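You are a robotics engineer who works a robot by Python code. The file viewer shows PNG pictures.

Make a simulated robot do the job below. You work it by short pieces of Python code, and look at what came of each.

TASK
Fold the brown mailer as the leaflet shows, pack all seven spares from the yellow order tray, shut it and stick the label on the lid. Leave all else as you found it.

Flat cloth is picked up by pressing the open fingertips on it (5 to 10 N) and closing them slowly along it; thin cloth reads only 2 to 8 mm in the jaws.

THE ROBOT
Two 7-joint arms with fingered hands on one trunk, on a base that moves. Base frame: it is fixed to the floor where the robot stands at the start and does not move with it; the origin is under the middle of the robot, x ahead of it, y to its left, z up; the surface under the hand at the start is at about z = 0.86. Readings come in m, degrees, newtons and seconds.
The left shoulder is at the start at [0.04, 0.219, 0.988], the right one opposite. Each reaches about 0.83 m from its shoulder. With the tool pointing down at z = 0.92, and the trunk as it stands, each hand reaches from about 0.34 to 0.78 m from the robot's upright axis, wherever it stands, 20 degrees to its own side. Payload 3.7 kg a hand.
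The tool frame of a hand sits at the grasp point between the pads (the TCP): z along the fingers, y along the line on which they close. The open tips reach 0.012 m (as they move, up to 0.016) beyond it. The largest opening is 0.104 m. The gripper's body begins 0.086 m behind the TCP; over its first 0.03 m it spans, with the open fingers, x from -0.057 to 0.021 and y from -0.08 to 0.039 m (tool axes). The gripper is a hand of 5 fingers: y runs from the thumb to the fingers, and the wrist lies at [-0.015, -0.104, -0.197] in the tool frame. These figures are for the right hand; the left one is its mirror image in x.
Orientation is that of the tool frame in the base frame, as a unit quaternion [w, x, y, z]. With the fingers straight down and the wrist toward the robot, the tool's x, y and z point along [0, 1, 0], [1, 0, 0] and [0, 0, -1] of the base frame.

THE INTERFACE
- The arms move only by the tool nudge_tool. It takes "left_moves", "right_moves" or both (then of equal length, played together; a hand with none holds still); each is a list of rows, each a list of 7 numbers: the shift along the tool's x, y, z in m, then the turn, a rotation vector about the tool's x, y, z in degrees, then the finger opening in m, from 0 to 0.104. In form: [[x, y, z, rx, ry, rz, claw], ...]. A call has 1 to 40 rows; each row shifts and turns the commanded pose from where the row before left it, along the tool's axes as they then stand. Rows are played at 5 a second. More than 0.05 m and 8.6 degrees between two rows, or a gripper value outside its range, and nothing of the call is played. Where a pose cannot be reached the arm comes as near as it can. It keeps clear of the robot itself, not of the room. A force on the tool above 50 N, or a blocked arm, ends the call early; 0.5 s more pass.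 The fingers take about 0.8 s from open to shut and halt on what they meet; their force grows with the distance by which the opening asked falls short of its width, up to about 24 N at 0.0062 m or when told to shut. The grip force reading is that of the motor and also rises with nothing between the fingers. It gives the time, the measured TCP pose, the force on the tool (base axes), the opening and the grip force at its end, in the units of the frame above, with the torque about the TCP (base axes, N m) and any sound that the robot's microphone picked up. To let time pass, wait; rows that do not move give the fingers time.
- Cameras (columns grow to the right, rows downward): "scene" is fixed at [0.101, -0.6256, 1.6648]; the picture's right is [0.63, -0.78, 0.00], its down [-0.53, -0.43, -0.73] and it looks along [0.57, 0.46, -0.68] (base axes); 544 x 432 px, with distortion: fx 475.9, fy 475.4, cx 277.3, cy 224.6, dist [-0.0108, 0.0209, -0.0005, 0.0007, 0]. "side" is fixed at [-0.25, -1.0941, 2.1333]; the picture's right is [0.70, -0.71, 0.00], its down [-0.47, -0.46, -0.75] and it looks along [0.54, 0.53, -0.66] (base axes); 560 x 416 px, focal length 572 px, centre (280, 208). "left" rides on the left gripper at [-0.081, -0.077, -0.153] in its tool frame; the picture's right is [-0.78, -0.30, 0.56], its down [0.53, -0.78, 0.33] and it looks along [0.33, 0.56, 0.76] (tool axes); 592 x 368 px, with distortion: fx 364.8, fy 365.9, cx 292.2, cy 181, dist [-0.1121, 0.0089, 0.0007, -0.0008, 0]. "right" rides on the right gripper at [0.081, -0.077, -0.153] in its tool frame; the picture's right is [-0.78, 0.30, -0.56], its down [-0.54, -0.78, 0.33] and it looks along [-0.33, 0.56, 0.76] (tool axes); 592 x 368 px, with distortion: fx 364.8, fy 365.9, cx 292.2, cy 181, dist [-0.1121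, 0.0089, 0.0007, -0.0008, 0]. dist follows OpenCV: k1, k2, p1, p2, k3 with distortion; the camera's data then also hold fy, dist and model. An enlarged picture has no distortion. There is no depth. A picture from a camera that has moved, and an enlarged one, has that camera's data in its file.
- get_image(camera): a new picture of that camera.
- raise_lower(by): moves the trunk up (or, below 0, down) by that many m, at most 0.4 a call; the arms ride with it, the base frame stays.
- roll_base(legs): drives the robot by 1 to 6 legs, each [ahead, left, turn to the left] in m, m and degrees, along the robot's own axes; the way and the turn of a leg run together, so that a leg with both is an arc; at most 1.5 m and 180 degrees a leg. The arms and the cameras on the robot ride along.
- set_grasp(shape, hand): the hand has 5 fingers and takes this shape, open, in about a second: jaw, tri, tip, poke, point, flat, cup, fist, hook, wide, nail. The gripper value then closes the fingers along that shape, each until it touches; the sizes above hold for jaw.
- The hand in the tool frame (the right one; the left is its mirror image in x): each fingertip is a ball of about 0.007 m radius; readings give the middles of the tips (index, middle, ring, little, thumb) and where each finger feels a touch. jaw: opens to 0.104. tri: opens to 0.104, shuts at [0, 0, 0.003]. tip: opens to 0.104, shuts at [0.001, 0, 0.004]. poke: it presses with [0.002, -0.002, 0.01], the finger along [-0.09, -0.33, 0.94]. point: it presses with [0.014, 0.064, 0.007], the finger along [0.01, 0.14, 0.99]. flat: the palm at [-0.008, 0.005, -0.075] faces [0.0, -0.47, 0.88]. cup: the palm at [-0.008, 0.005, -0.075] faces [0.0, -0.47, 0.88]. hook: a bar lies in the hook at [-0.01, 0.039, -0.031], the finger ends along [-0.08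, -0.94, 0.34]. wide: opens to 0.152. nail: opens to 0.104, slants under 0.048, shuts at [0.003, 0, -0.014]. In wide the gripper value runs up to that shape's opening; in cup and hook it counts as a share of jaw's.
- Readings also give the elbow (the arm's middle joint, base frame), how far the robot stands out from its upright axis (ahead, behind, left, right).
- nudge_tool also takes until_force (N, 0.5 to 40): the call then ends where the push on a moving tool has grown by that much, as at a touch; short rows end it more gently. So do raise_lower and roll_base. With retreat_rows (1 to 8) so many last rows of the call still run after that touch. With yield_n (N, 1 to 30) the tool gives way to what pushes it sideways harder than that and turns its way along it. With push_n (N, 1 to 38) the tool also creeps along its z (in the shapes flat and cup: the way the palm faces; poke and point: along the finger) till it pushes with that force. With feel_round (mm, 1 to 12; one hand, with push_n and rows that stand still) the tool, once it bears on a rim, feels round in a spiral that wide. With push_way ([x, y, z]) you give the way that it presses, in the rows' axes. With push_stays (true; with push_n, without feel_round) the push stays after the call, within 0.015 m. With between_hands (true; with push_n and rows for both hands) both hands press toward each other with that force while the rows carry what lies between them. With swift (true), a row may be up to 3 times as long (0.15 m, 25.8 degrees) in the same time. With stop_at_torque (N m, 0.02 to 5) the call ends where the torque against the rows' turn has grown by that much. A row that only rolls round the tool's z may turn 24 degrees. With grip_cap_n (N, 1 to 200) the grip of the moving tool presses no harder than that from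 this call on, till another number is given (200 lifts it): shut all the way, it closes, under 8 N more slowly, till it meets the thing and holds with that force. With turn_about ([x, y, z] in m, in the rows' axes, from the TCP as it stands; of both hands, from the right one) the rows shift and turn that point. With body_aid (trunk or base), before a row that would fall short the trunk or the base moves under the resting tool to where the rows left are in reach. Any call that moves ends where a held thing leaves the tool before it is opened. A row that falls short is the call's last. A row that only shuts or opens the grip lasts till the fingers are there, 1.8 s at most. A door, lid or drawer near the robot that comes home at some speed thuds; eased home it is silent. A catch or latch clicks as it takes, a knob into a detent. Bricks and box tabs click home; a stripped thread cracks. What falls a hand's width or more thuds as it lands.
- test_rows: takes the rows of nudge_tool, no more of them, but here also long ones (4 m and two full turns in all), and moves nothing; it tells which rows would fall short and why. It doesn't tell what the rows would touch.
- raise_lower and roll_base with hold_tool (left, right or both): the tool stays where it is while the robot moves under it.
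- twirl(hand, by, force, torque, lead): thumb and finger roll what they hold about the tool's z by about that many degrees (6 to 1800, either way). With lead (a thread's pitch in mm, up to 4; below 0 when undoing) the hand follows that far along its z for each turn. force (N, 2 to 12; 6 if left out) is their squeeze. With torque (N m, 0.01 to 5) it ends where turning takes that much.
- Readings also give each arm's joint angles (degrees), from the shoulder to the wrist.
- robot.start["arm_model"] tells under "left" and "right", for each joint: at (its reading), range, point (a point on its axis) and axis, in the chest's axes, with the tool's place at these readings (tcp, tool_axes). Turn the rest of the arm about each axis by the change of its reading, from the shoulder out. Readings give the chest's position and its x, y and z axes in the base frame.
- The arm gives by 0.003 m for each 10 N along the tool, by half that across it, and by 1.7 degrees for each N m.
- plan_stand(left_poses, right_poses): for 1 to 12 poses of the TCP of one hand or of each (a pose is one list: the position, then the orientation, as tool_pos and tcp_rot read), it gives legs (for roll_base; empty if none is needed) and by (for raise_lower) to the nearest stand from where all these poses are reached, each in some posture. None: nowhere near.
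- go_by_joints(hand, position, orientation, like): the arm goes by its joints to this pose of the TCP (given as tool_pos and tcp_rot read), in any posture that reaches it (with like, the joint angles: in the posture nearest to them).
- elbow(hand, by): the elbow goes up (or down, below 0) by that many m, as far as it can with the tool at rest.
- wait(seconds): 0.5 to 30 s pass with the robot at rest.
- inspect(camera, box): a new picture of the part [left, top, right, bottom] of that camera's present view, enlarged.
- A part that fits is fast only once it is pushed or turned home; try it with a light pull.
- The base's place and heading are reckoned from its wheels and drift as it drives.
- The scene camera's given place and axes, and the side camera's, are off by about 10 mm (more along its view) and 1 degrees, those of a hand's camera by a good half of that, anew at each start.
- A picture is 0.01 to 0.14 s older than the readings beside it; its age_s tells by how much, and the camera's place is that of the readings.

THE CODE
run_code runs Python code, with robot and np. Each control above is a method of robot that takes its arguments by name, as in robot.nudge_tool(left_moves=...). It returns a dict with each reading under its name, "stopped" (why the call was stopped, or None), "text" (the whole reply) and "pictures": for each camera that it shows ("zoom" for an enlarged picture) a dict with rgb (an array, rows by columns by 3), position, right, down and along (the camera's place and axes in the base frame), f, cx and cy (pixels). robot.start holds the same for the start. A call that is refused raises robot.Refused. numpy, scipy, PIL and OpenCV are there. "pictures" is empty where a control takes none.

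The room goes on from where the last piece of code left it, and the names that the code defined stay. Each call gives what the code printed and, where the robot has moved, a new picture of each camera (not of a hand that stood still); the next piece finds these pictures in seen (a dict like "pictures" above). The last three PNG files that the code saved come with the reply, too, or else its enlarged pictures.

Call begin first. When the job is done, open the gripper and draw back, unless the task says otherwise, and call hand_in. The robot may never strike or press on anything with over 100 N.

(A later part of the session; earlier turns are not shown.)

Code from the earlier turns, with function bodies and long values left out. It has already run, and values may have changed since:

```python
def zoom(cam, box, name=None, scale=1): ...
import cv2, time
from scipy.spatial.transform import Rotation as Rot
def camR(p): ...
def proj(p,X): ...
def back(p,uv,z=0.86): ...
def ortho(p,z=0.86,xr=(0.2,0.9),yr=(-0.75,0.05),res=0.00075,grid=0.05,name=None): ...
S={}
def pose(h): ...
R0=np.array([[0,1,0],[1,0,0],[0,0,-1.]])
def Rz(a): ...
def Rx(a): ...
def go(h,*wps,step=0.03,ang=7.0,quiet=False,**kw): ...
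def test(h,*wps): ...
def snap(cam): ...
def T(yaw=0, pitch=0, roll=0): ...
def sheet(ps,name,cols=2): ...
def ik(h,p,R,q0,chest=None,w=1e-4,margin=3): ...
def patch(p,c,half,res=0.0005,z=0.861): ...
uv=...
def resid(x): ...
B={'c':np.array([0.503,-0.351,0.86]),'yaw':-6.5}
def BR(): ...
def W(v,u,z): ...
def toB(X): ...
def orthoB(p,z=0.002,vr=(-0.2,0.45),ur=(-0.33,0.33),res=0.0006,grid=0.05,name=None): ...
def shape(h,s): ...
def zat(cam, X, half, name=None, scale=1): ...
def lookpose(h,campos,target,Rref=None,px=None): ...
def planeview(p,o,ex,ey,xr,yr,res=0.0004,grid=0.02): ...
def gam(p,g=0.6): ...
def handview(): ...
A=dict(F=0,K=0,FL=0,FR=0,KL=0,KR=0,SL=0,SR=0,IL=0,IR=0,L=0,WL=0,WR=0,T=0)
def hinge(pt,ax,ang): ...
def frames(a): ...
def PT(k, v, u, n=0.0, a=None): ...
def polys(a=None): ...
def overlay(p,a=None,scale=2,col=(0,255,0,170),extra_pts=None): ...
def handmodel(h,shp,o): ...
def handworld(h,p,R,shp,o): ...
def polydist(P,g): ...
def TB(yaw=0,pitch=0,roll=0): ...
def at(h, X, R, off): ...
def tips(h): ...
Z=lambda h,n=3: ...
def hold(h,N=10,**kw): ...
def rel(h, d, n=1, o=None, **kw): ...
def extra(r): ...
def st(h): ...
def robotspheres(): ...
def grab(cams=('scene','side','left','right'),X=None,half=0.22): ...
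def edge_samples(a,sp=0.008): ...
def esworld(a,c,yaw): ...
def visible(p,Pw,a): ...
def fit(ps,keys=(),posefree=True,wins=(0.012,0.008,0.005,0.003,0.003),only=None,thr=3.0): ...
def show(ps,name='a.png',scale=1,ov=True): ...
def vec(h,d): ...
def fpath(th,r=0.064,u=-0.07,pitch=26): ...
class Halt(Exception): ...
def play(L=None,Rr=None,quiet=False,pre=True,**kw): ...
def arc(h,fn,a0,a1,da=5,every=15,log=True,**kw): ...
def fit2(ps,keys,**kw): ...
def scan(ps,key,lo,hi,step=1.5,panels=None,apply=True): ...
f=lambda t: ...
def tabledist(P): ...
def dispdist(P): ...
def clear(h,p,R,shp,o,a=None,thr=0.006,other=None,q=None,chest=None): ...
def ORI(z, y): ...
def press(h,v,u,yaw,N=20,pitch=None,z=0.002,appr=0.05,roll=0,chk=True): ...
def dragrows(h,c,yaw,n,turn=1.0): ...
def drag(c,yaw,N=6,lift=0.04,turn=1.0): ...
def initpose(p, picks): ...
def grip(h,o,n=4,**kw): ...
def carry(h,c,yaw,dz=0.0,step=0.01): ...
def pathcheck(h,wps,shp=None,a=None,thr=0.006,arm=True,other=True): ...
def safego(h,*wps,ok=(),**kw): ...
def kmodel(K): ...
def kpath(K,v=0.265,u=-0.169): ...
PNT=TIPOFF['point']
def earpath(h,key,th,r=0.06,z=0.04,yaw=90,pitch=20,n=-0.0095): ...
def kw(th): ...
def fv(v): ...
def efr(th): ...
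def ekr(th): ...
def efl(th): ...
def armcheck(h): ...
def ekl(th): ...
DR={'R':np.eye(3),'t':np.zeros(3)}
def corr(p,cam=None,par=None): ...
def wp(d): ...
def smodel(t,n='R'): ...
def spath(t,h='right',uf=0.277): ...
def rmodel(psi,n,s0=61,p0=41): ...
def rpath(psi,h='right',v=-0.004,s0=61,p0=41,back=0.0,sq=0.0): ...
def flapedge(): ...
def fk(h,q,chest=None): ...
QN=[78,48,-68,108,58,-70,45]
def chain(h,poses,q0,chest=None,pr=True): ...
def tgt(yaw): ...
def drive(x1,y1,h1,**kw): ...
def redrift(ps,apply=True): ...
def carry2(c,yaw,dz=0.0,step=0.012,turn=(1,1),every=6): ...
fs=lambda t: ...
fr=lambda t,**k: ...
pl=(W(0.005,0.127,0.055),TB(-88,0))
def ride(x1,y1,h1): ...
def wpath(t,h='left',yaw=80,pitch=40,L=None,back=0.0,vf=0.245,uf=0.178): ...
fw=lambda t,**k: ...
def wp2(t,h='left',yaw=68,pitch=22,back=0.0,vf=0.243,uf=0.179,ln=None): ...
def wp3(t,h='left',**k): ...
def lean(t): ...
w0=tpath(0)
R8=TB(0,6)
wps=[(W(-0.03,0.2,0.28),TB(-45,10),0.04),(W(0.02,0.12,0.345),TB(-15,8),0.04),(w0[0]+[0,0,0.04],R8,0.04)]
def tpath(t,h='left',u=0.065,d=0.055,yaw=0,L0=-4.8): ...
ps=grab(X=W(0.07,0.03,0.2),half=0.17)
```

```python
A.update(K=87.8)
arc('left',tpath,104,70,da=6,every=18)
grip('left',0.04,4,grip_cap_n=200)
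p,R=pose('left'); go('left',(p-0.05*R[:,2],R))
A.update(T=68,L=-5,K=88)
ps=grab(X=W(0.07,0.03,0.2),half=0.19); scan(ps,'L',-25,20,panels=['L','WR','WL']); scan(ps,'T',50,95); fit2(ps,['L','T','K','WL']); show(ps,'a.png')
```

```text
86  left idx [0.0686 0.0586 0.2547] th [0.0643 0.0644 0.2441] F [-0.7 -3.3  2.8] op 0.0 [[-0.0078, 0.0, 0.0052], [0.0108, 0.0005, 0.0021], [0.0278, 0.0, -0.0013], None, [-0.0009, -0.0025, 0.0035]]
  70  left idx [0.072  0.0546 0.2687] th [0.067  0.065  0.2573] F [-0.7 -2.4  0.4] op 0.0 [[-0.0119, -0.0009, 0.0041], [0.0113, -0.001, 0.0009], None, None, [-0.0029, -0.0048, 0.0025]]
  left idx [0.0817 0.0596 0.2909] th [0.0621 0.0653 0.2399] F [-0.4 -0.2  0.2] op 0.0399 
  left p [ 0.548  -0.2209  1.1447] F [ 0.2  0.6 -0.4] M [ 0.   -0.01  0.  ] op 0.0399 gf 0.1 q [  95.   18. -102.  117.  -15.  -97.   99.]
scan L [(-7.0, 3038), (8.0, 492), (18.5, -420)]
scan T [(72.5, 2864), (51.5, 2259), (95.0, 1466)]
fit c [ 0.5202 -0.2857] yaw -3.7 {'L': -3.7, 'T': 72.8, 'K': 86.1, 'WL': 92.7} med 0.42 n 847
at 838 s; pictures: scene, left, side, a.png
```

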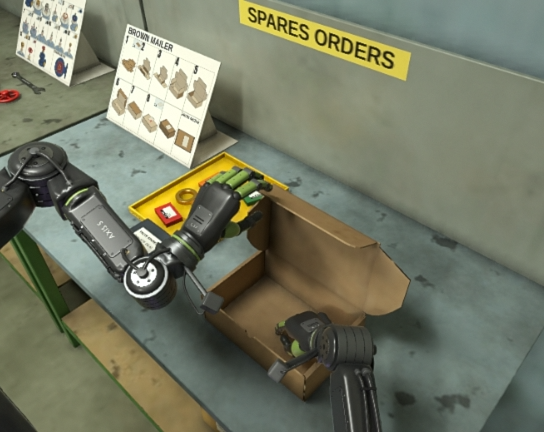

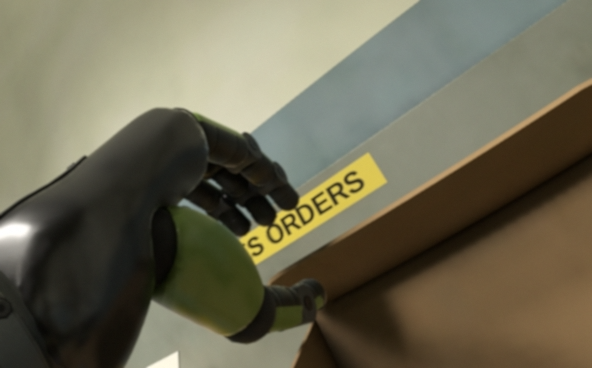

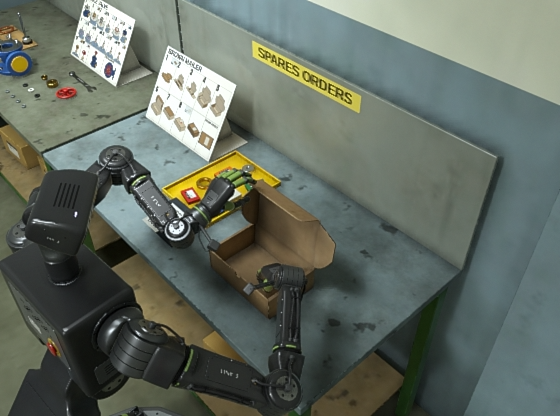

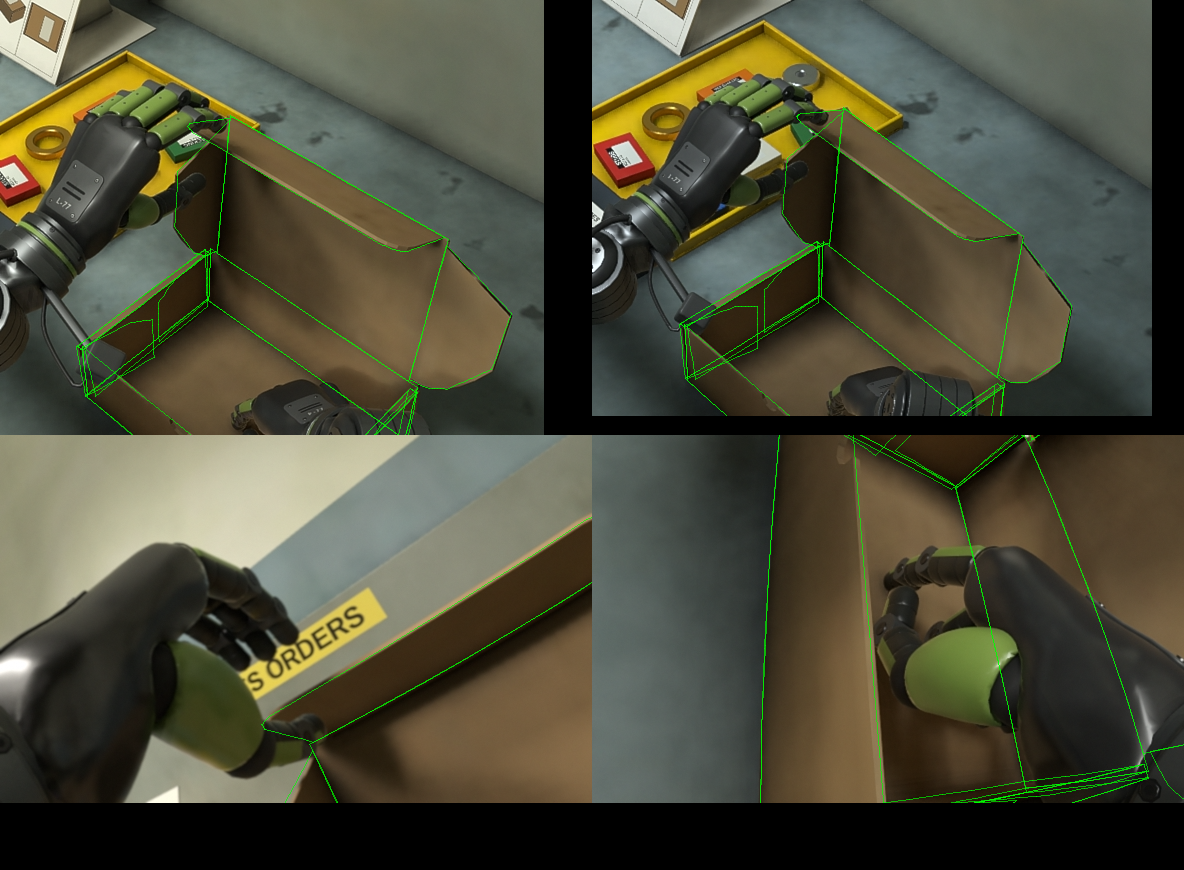

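```python
safego('left',(W(-0.03,0.13,0.28),TB(-15,50)),(W(-0.065,0.2,0.18),TB(-62,5)))
rel('right',[0,0,0.13],6)
safego('right',(W(-0.07,-0.10,0.15),TB(66,10)))
shape('left','point')
drive(0.0,-0.35,0)
ps=grab(X=W(0.03,0,0.12),half=0.24); redrift(ps); ps=grab(X=W(0.03,0,0.12),half=0.24); fit2(ps,['K','L','WL','WR','T']); show(ps,'a.png')
```

```text
pathcheck left {}
  left p [ 0.4671 -0.085   1.0399] F [ 0.4 -0.5 -1.2] M [0.01 0.   0.02] op 0.0399 gf 0.1 q [ 117.   52. -110.  106.  119.  -46.  -19.]
  right p [ 0.4977 -0.3434  0.9723] F [ 0.1 -0.1  0.4] M [-0.01  0.05 -0.02] op 0.096 gf 0.1 q [ 62.  42. -46. 101.  82. -81. -13.]
pathcheck right {}
  right p [ 0.4428 -0.3814  1.0112] F [ 0.1 -0.3  0.4] M [ 0.01  0.03 -0.01] op 0.096 gf 0.0 q [ 54.  56. -34. 115.  93. -74. -14.]
left point 0.0 [[-0.0142, 0.0668, -0.002], [0.0099, -0.008, -0.0534], [0.0249, -0.0094, -0.0604], [0.0361, -0.0104, -0.0602], [-0.0182, 0.0334, -0.0271]]
None [0.0004, -0.3517, -0.4] [0.0029, -0.354, 1.1391]
  left p [ 0.4677 -0.234   1.0387] F [-0.5 -0.3 -0.2] M [ 0.02 -0.02  0.03] op 0.0 gf 0.1 q [ 118.   52. -110.  106.  120.  -47.  -19.]
  right p [ 0.4414 -0.53    1.0108] F [-0.7  0.7 -0.8] M [0.04 0.   0.  ] op 0.096 gf 0.1 q [ 54.  56. -34. 115.  93. -74. -14.]
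fit c [ 0.5191 -0.2914] yaw -3.5 {} med 0.43 n 1138
fit c [ 0.5196 -0.2921] yaw -4.0 {} med 0.6 n 779
fixed [ 0.5191 -0.2914  0.86  ] -3.5302899709946933 hand [ 0.5196 -0.2921  0.86  ] -4.044064915825804
[ 0.0023 -0.0058  0.    ]
fit c [ 0.5198 -0.2923] yaw -3.7 {'K': 86.4, 'L': -3.9, 'WL': 92.0, 'WR': 7.5, 'T': 72.4} med 0.56 n 1920
at 848 s; pictures: scene, right, left, side, a.png
```

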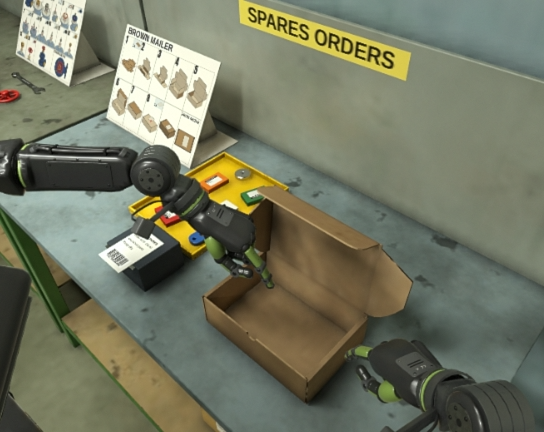

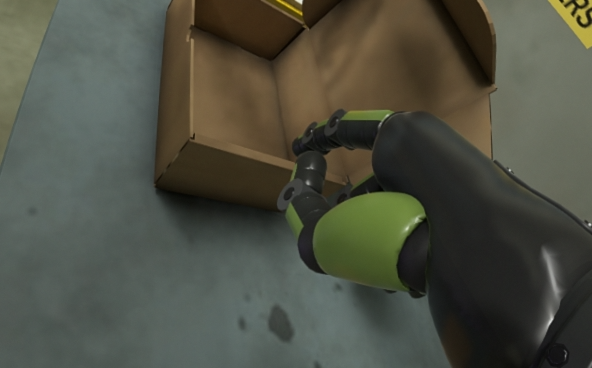

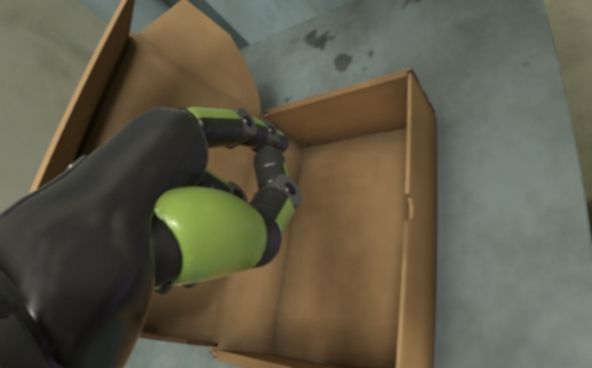

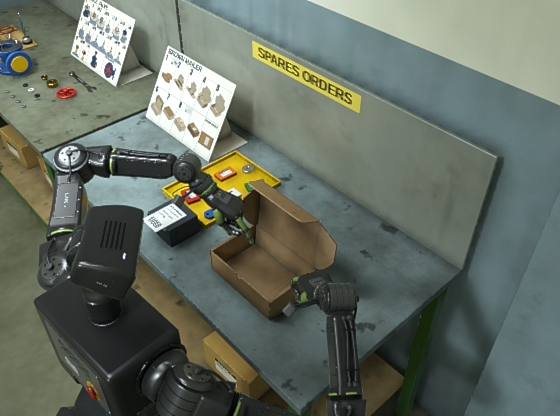

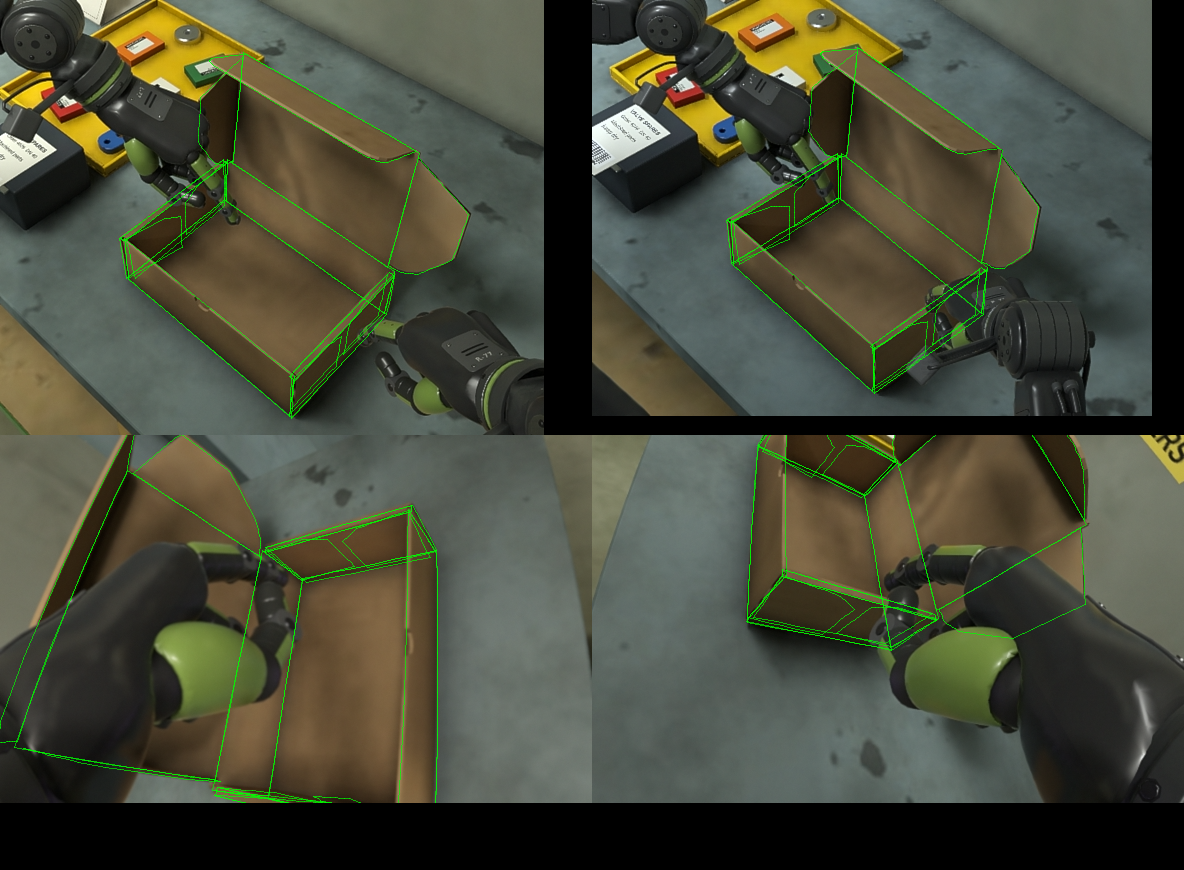

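```python
for v,u,yaw in((-0.01,0.005,-66),(-0.015,-0.01,-60),(-0.01,-0.015,-55),(-0.02,-0.015,-70)):
    ph=at('left',W(v,u,0.009),TB(yaw,0),PNT); q,e=ik('left',*ph,S['left_joint angles'])
    print(v,u,yaw,q.round(),clear('left',*ph,'point',0,{'K':92,'L':12},thr=0.015,q=q))
    wr=wp3(130,'right'); print('   ',clear('right',*wr,'point',0,{'WR':130,'K':87,'L':-2},other=('left',*ph,'point',0)))
```

```text
-0.01 0.005 -66 [  98.   44. -114.   95.  115.  -37.  -33.] {'index-base': -1.8, 'arm-WL': 11.4, 'palm-WL': -13.9, 'wrist-WL': -11.2, 'index-table': 1.7}
    {'index-WR': 0.8, 'hands index/palm': 142.0}
-0.015 -0.01 -60 [ 102.   43. -120.  101.  105.  -31.  -16.] {'index-base': -1.8, 'arm-WL': 13.3, 'palm-WL': 4.9, 'wrist-WL': 1.6, 'index-table': 1.7}
    {'index-WR': 0.8, 'hands index/palm': 133.0}
-0.01 -0.015 -55 [ 103.   42. -121.  103.   96.  -29.   -2.] {'index-base': -1.8, 'palm-WL': 12.0, 'wrist-WL': 6.6, 'index-table': 1.7}
    {'index-WR': 0.8, 'hands index/palm': 128.0}
-0.02 -0.015 -70 [  97.   42. -113.   95.  115.  -38.  -36.] {'index-base': -1.8, 'arm-T': 7.4, 'wrist-T': 5.2, 'arm-WL': -3.1, 'palm-WL': -9.4, 'wrist-WL': -16.1, 'index-table': 1.7}
    {'index-WR': 0.8, 'hands index/palm': 127.0}
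at 848 s; pictures: none, as the robot has not moved
```

```python
ph=at('left',W(-0.005,-0.02,0.019),TB(-48,0),PNT)
print(clear('left',ph[0]-[0,0,0.01],ph[1],'point',0,{'K':92,'L':12},thr=0.015))
safego('left',(ph[0]+[0,0,0.11],ph[1]),(ph[0]+[0,0,0.05],ph[1]))
press('left',-0.005,-0.02,-48,N=18,pitch=0)
def lean(t): return float(np.interp(t,[0,15,37,60,90,120,140],[-5,4,11,12,5,-1,-4]))
fwr=lambda t,**k:wp3(t,'right',**k)
A.update(WR=5)
w0=fwr(0,back=0.014); R_=w0[1]
wa=(w0[0]+BR()@[-0.07,-0.04,0.0],R_); wb=(w0[0]+BR()@[0,-0.033,0.0],R_)
chain('right',[wa,wb,w0],S['right_joint angles'])
safego('right',wa,wb,w0,until_force=3)
arc('right',fwr,-4,62,da=6,every=36,until_force=8)
A.update(WR=62,L=9,K=91)
ps=grab(X=W(0.05,-0.05,0.15),half=0.2); scan(ps,'L',-5,25,panels=['L','T','WL']); scan(ps,'WR',20,90); fit2(ps,['L','WR','K']); show(ps,'a.png')
```

```text
{'index-base': -1.8, 'thumb-F': 13.8, 'index-table': 1.7}
pathcheck left {}
  left p [ 0.4854 -0.2521  0.9319] F [ 1.1 -0.1 -0.2] M [0.01 0.02 0.02] op 0.0 gf 0.2 q [ 116.   42. -125.  108.   95.  -32.   13.]
  left idx [-0.0006 -0.0226  0.0083] th [-0.0251 -0.0002  0.0332] F [-2.9  4.4 16.3] op 0.0 [[-0.016, 0.0663, 0.0044], None, None, None, None]
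    r [ 52.  47. -29.  86. 101. -72. -43.] 0 elbow [ 0.23 -0.8   1.02]
    r [ 63.  37. -33.  63.  98. -76. -53.] 0 elbow [ 0.28 -0.75  1.04]
    r [ 63.  34. -35.  66.  96. -73. -49.] 0 elbow [ 0.29 -0.74  1.04]
pathcheck right {}
  right p [ 0.6194 -0.534   0.9939] F [-0.3 -0.4  0.2] M [ 0.02 -0.03 -0.02] op 0.096 gf 0.0 q [ 64.  34. -35.  66.  95. -73. -49.]
  32  right idx [ 0.0512 -0.1751  0.16  ] th [ 0.0334 -0.2106  0.1732] F [ 2.4 -0.6  0.5] op 0.096 [[0.019, 0.0618, 0.0015], None, None, None, None]
  62  right idx [ 0.0239 -0.1557  0.1525] th [ 0.006  -0.1911  0.1657] F [ 2.  -1.1 -1.1] op 0.0001 [[0.0194, 0.0673, 0.0053], None, None, None, None]
scan L [(11.5, 5262), (-5.0, 752)]
scan WR [(60.5, 1482), (35.0, 948), (42.5, 760)]
fit c [ 0.5197 -0.2932] yaw -3.8 {'L': 9.7, 'WR': 61.4, 'K': 91.9} med 0.59 n 1569
at 869 s; pictures: scene, right, left, side, a.png
```

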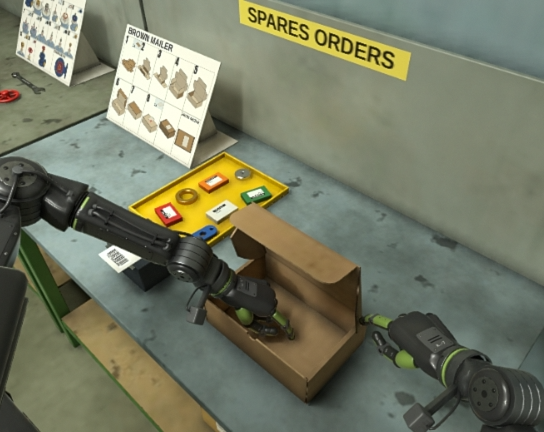

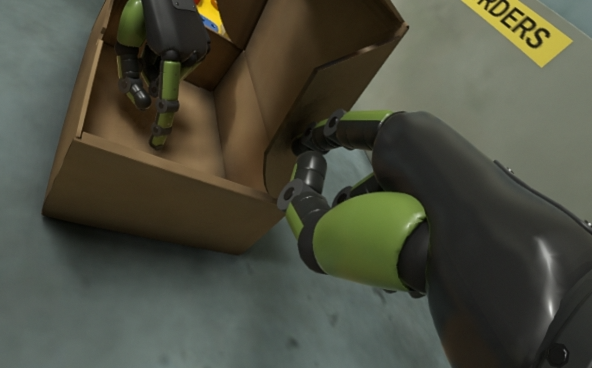

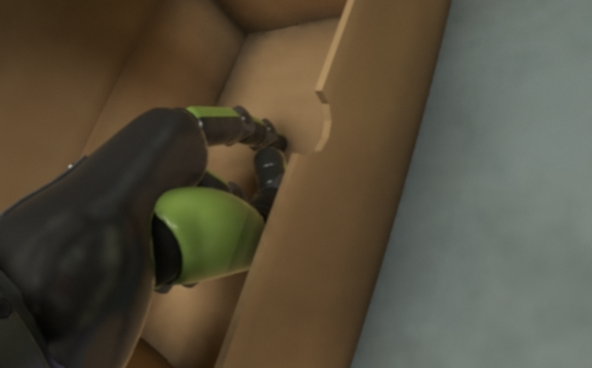

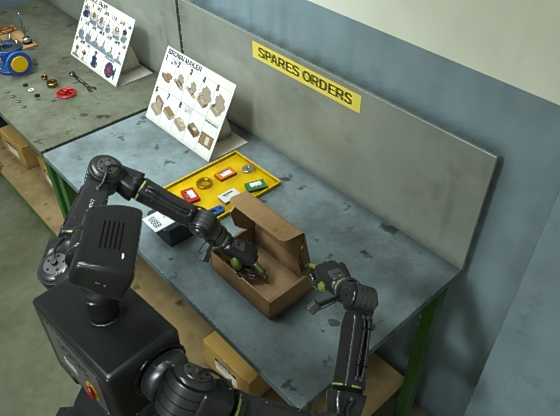

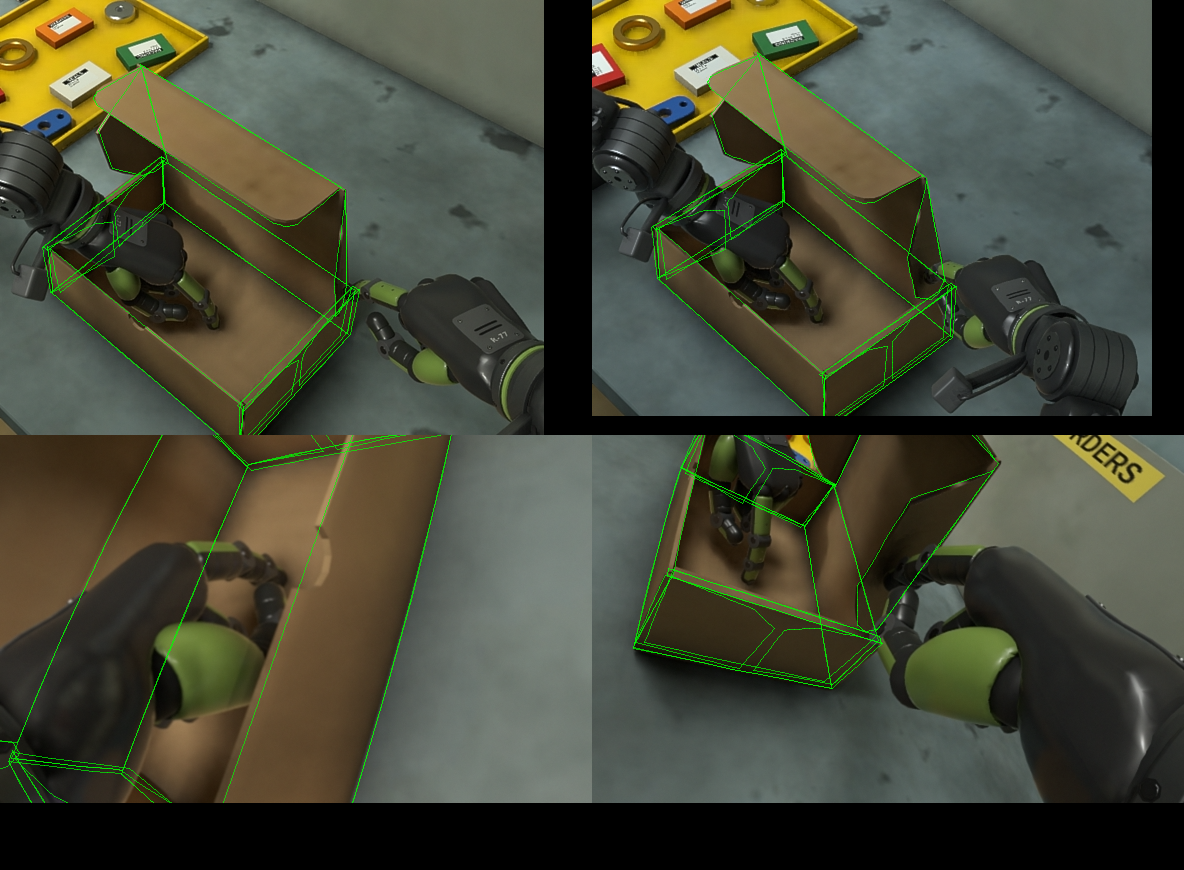

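```python
def lean(t): return float(np.interp(t,[0,15,37,60,90,130],[-5,4,11,12,5,-2]))
arc('right',fwr,62,130,da=6,every=36,until_force=8)
rel('right',[-0.008,-0.075,0],6)
A.update(WR=91,K=89,L=-3)
ps=grab(X=W(0.05,-0.05,0.15),half=0.2); scan(ps,'L',-15,15,panels=['L','T','WL']); scan(ps,'WR',60,115); fit2(ps,['L','WR','WL','K','T']); show(ps,'a.png')
```

```text
98  right idx [ 0.0277 -0.1172  0.1626] th [ 0.0089 -0.1535  0.1747] F [ 0.  -2.2  0.1] op 0.0001 [[0.0195, 0.0688, 0.0049], None, None, None, None]
 130  right idx [ 0.0451 -0.0885  0.1688] th [ 0.0267 -0.1241  0.1808] F [-1.2 -2.9 -0.7] op 0.0001 [[0.0112, 0.0708, 0.0043], None, None, None, None]
  right p [ 0.5342 -0.5169  1.0039] F [0.5 0.6 0.3] M [-0.03  0.    0.  ] op 0.0963 gf 0.2 q [ 54.  45. -34.  94.  96. -68. -33.]
scan L [(-3.0, 6391), (12.0, 2124), (-15.0, 995)]
scan WR [(93.0, 1950), (64.5, 917)]
fit c [ 0.5198 -0.2928] yaw -3.6 {'L': -3.4, 'WR': 93.0, 'WL': 91.6, 'K': 88.9, 'T': 72.2} med 0.6 n 1663
at 876 s; pictures: scene, right, side, a.png
```

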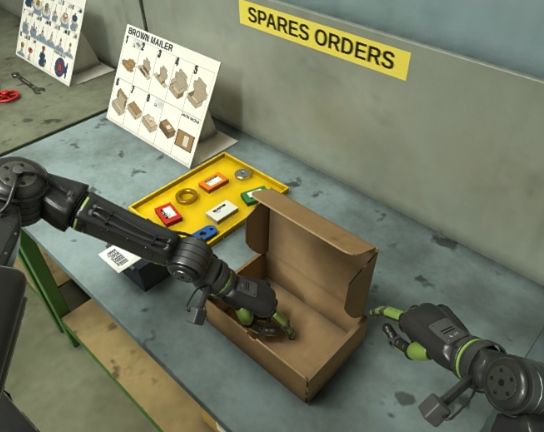

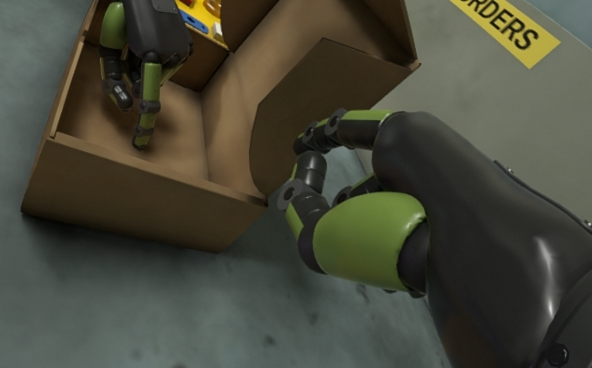

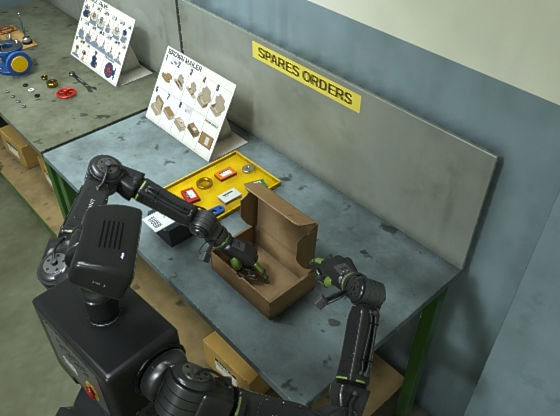

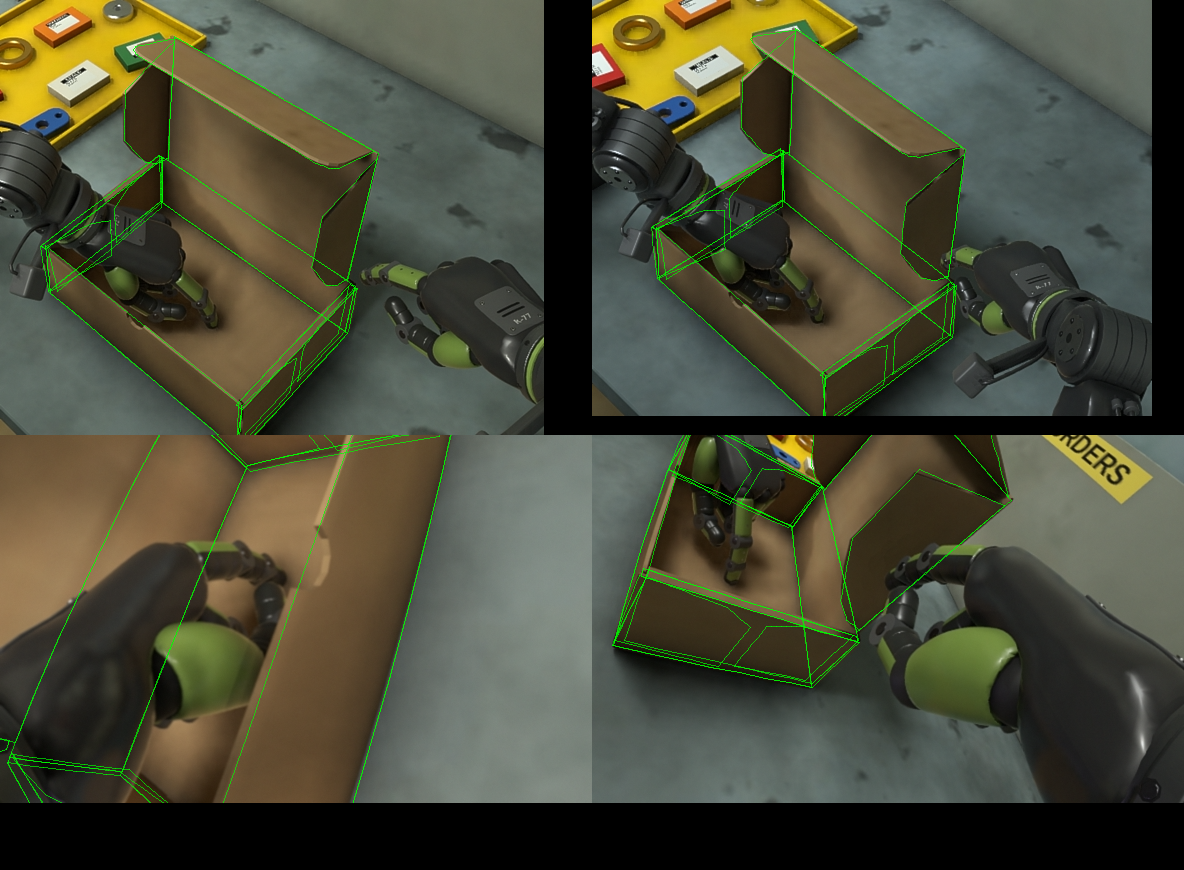

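```python
rel('left',[0,0,0.01],4,quiet=True); rel('left',[0,0,0.12],4)
safego('left',(W(-0.08,0.05,0.2),TB(-25,10)))
safego('right',(W(-0.06,-0.30,0.2),TB(40,10)),(np.array([0.40,-0.76,1.06]),T(20,10)))
shape('left','jaw'); shape('right','jaw')
drive(0.005,-0.09,0)
ps=grab(X=np.array([0.68,0.08,0.87]),half=0.2); show(ps,'a.png',ov=False)
```

```text
left p [ 0.4891 -0.259   0.9852] F [ 0.1 -0.3 -0.3] M [-0.04 -0.02 -0.01] op 0.096 gf 0.0 q [ 116.   43. -116.  107.   99.  -41.   11.]
pathcheck left {}
  left p [ 0.4442 -0.2409  1.0572] F [-0.4  0.  -0.8] M [0.02 0.03 0.  ] op 0.096 gf 0.1 q [ 133.   51. -119.  128.   75.  -48.   59.]
pathcheck right {}
  right p [ 0.3968 -0.7621  1.0582] F [-0.7  0.1  0.2] M [ 0.03 -0.05  0.02] op 0.0963 gf 0.1 q [ 46. 109. -37. 116. 112. -46.  -8.]
left jaw 0.0971 [[-0.0061, 0.0584, 0.0029], [0.0111, 0.0544, 0.0032], [0.028, 0.0502, 0.0025], [0.0412, 0.0456, -0.0141], [-0.0015, -0.0512, 0.0039]]
right jaw 0.097 [[0.0066, 0.058, 0.003], [-0.0106, 0.0554, 0.0053], [-0.0278, 0.0526, 0.0014], [-0.043, 0.0468, -0.0143], [0.002, -0.0537, 0.003]]
None [0.007, -0.0953, -0.3] [0.006, -0.094, 1.1402]
  left p [0.4485 0.0176 1.0571] F [0.4 0.2 1. ] M [ 0.   -0.01  0.  ] op 0.099 gf 0.1 q [ 133.   51. -119.  128.   75.  -48.   59.]
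  right p [ 0.4002 -0.5049  1.0609] F [0.  0.  0.8] M [ 0.    0.02 -0.01] op 0.1019 gf 0.1 q [ 46. 109. -37. 117. 112. -46.  -8.]
at 888 s; pictures: scene, right, left, side, a.png
```

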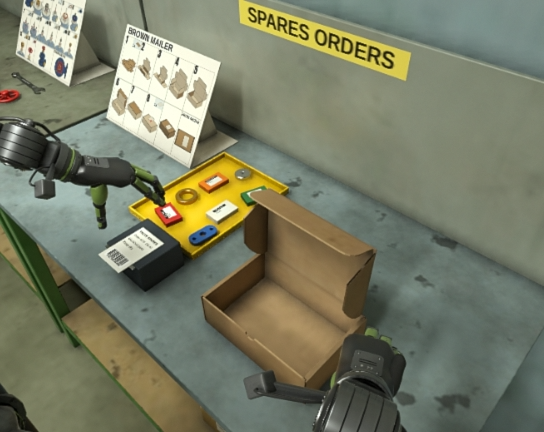

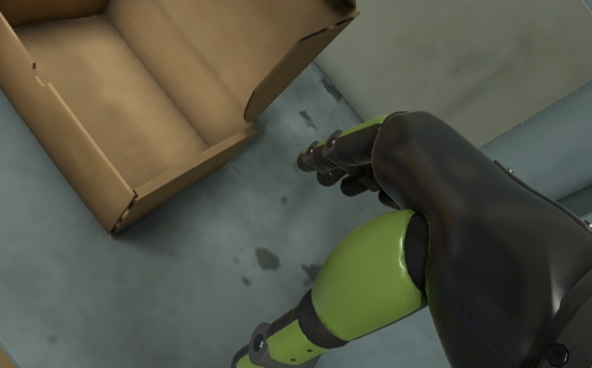

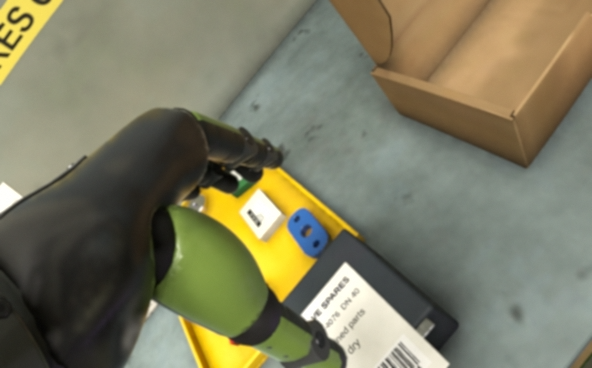

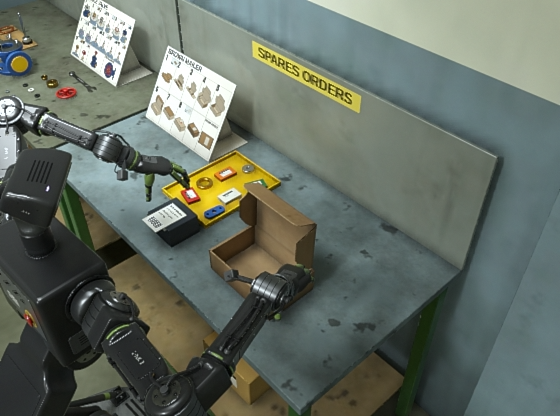

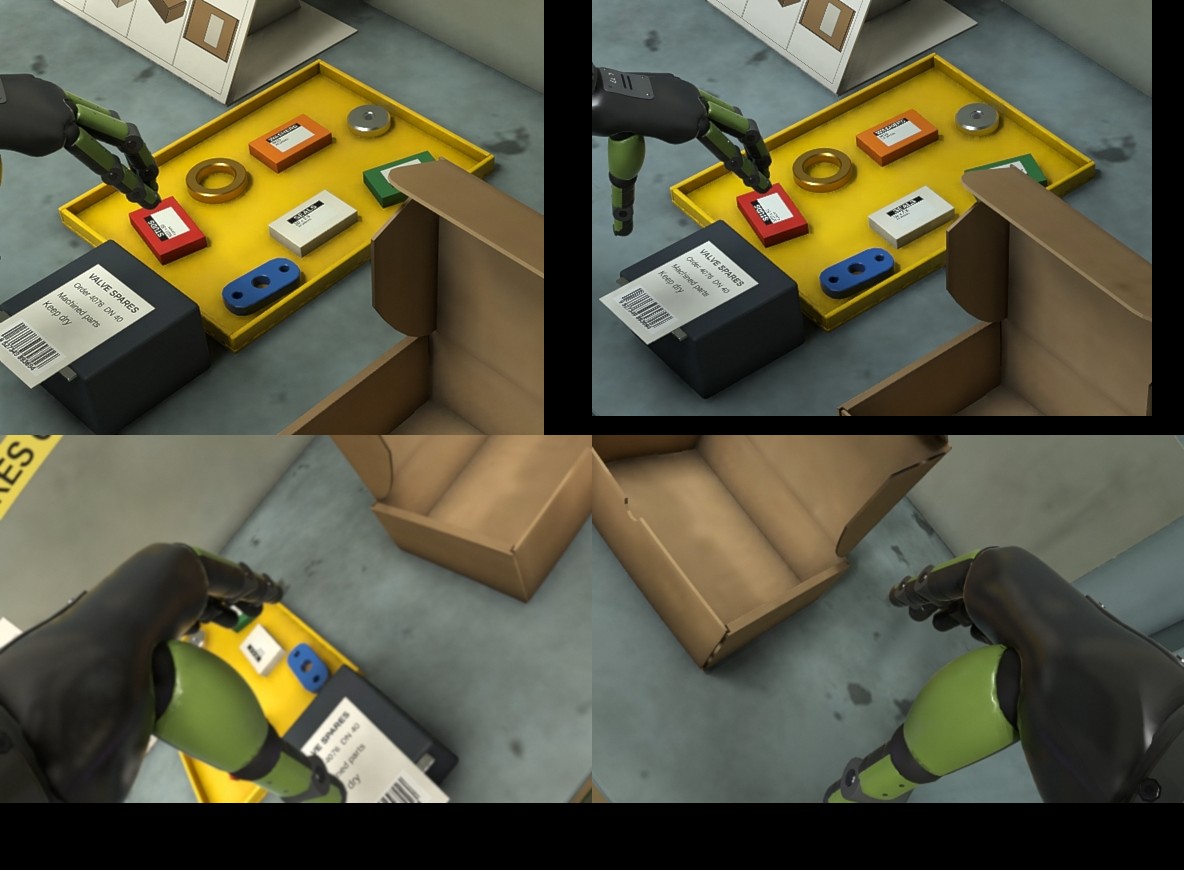

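```python
redrift(grab(X=W(0.03,0,0.1),half=0.22))
lp=lookpose('left',(0.53,0.13,1.24),(0.71,0.10,0.87),Rref=T(10,0),px=(440,150)); print(lp[0],Rot.from_matrix(lp[1]@R0.T).as_euler('zyx',degrees=True))
chain('left',[lp],S['left_joint angles']); chain('left',[lp],QN)
test('left',lp)
```

```text
fit c [ 0.5167 -0.29  ] yaw -4.0 {} med 0.73 n 1001
fit c [ 0.5175 -0.2927] yaw -4.7 {} med 0.74 n 650
fixed [ 0.5167 -0.29    0.86  ] -3.989231183774805 hand [ 0.5175 -0.2927  0.86  ] -4.745127473027961
[ 0.0031 -0.0086  0.    ]
[0.597  0.2034 1.0713] [ 6.8921  1.7282 -6.2719]
    l [ 125.   50. -119.   85.   94.  -61.   43.] 0 elbow [0.23 0.36 1.26]
    l [ 89.  50. -63.  85.  69. -85.  39.] 0 elbow [0.27 0.36 1.14]
every row is in reach
left fingertips at the last pose, as now bent (base frame): [[0.655, 0.203, 1.066], [0.654, 0.22, 1.063], [0.653, 0.238, 1.065], [0.649, 0.254, 1.083], [0.539, 0.196, 1.072]]
at 888 s; pictures: scene, side, 1343_zoom.png, 1344_zoom.png
```

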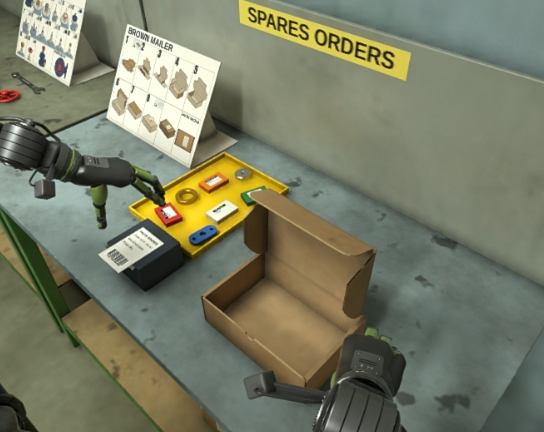

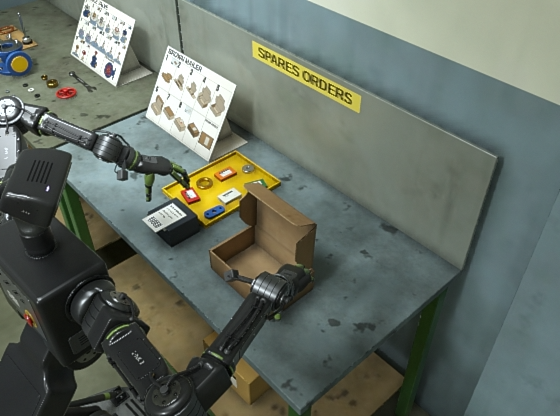

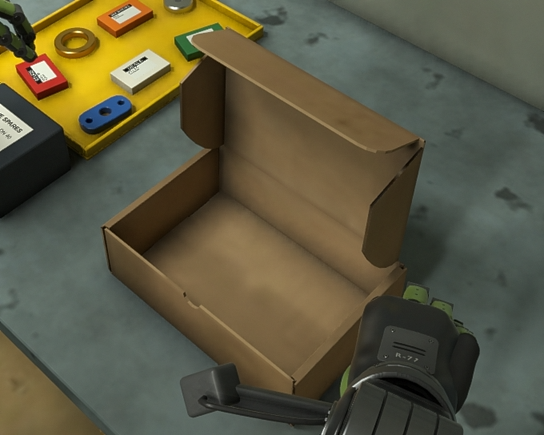

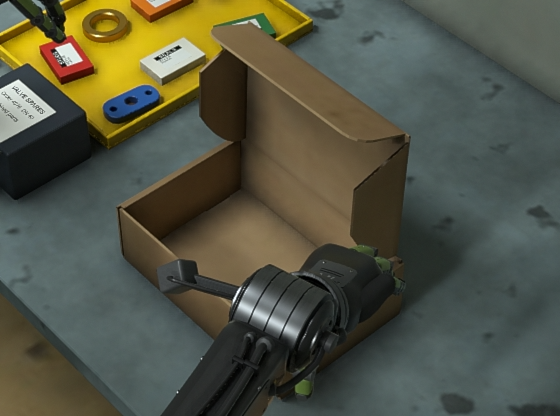

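```python
DR['R']=Rz(-0.6)@DR['R']; DR['t']=Rz(-0.6)@(DR['t']-B['c']*[1,1,0])+B['c']*[1,1,0]
sc=corr(robot.start['pictures']['scene'],'scene')
print('leaflet foot',back(sc,(191,166)),back(sc,(106,118)))
go('left',lp)
pl=corr(snap('left')); uv=proj(pl,np.array([0.71,0.11,0.87])); print(uv)
zl=dict(zoom('left',[300,20,592,290])); zl['cam']='left'; zl=corr(zl)
zs=zat('scene',np.array([0.71,0.11,0.87]),0.14); zd=zat('side',np.array([0.71,0.11,0.87]),0.14)
TR=[zl,zs,zd]
sheet([ortho(p,z=0.88,xr=(0.52,0.92),yr=(-0.05,0.28),res=0.0005,grid=0.02) for p in TR[:2]],'a.png')
sheet(TR,'b.png')
```

```text
Traceback (most recent call last):
  File "code134", line 3, in <module>
    print('leaflet foot',back(sc,(191,166)),back(sc,(106,118)))
                         ~~~~^^^^^^^^^^^^^^
  File "code4", line 30, in back
    v=ray(p,uv); o=np.array(p['position']); return o+v*(z-o[2])/v[2]
  File "code4", line 26, in ray
    d=np.array(p.get('dist') or [0,0,0,0,0],float)
               ^^^^^^^^^^^^^^^^^^^^^^^^^^^^
ValueError: The truth value of an array with more than one element is ambiguous. Use a.any() or a.all()
at 888 s; pictures: none, as the robot has not moved
```

```python
def ray(p,uv):
    K=np.array([[p['f'],0,p['cx']],[0,p.get('fy',p['f']) or p['f'],p['cy']],[0,0,1.]])
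    d=p.get('dist'); d=np.zeros(5) if d is None or len(d)==0 else np.array(d,float)
    n=cv2.undistortPoints(np.array(uv,float).reshape(1,1,2),K,d).ravel()
    v=camR(p).T@np.array([n[0],n[1],1]); return v/np.linalg.norm(v)
print('leaflet foot',back(sc,(191,166)),back(sc,(106,118)))
go('left',lp)
pl=corr(snap('left')); uv=proj(pl,np.array([0.71,0.11,0.87])); print(uv)
zl=dict(zoom('left',[270,30,592,290])); zl['cam']='left'; zl=corr(zl)
zs=zat('scene',np.array([0.71,0.11,0.87]),0.14); zd=zat('side',np.array([0.71,0.11,0.87]),0.14)
TR=[zl,zs,zd]
sheet([ortho(p,z=0.88,xr=(0.52,0.92),yr=(-0.05,0.28),res=0.0005,grid=0.02) for p in TR[:2]],'a.png')
sheet(TR,'b.png')
```

```text
leaflet foot [0.8006 0.2551 0.86  ] [0.8155 0.6692 0.86  ]
  left p [0.5968 0.2028 1.0717] F [0.2 0.7 0.5] M [ 0.    0.   -0.01] op 0.0965 gf 0.0 q [ 127.   50. -122.   85.   96.  -59.   42.]
[425.4095 154.4362]
at 890 s; pictures: scene, left, side, a.png, b.png
```

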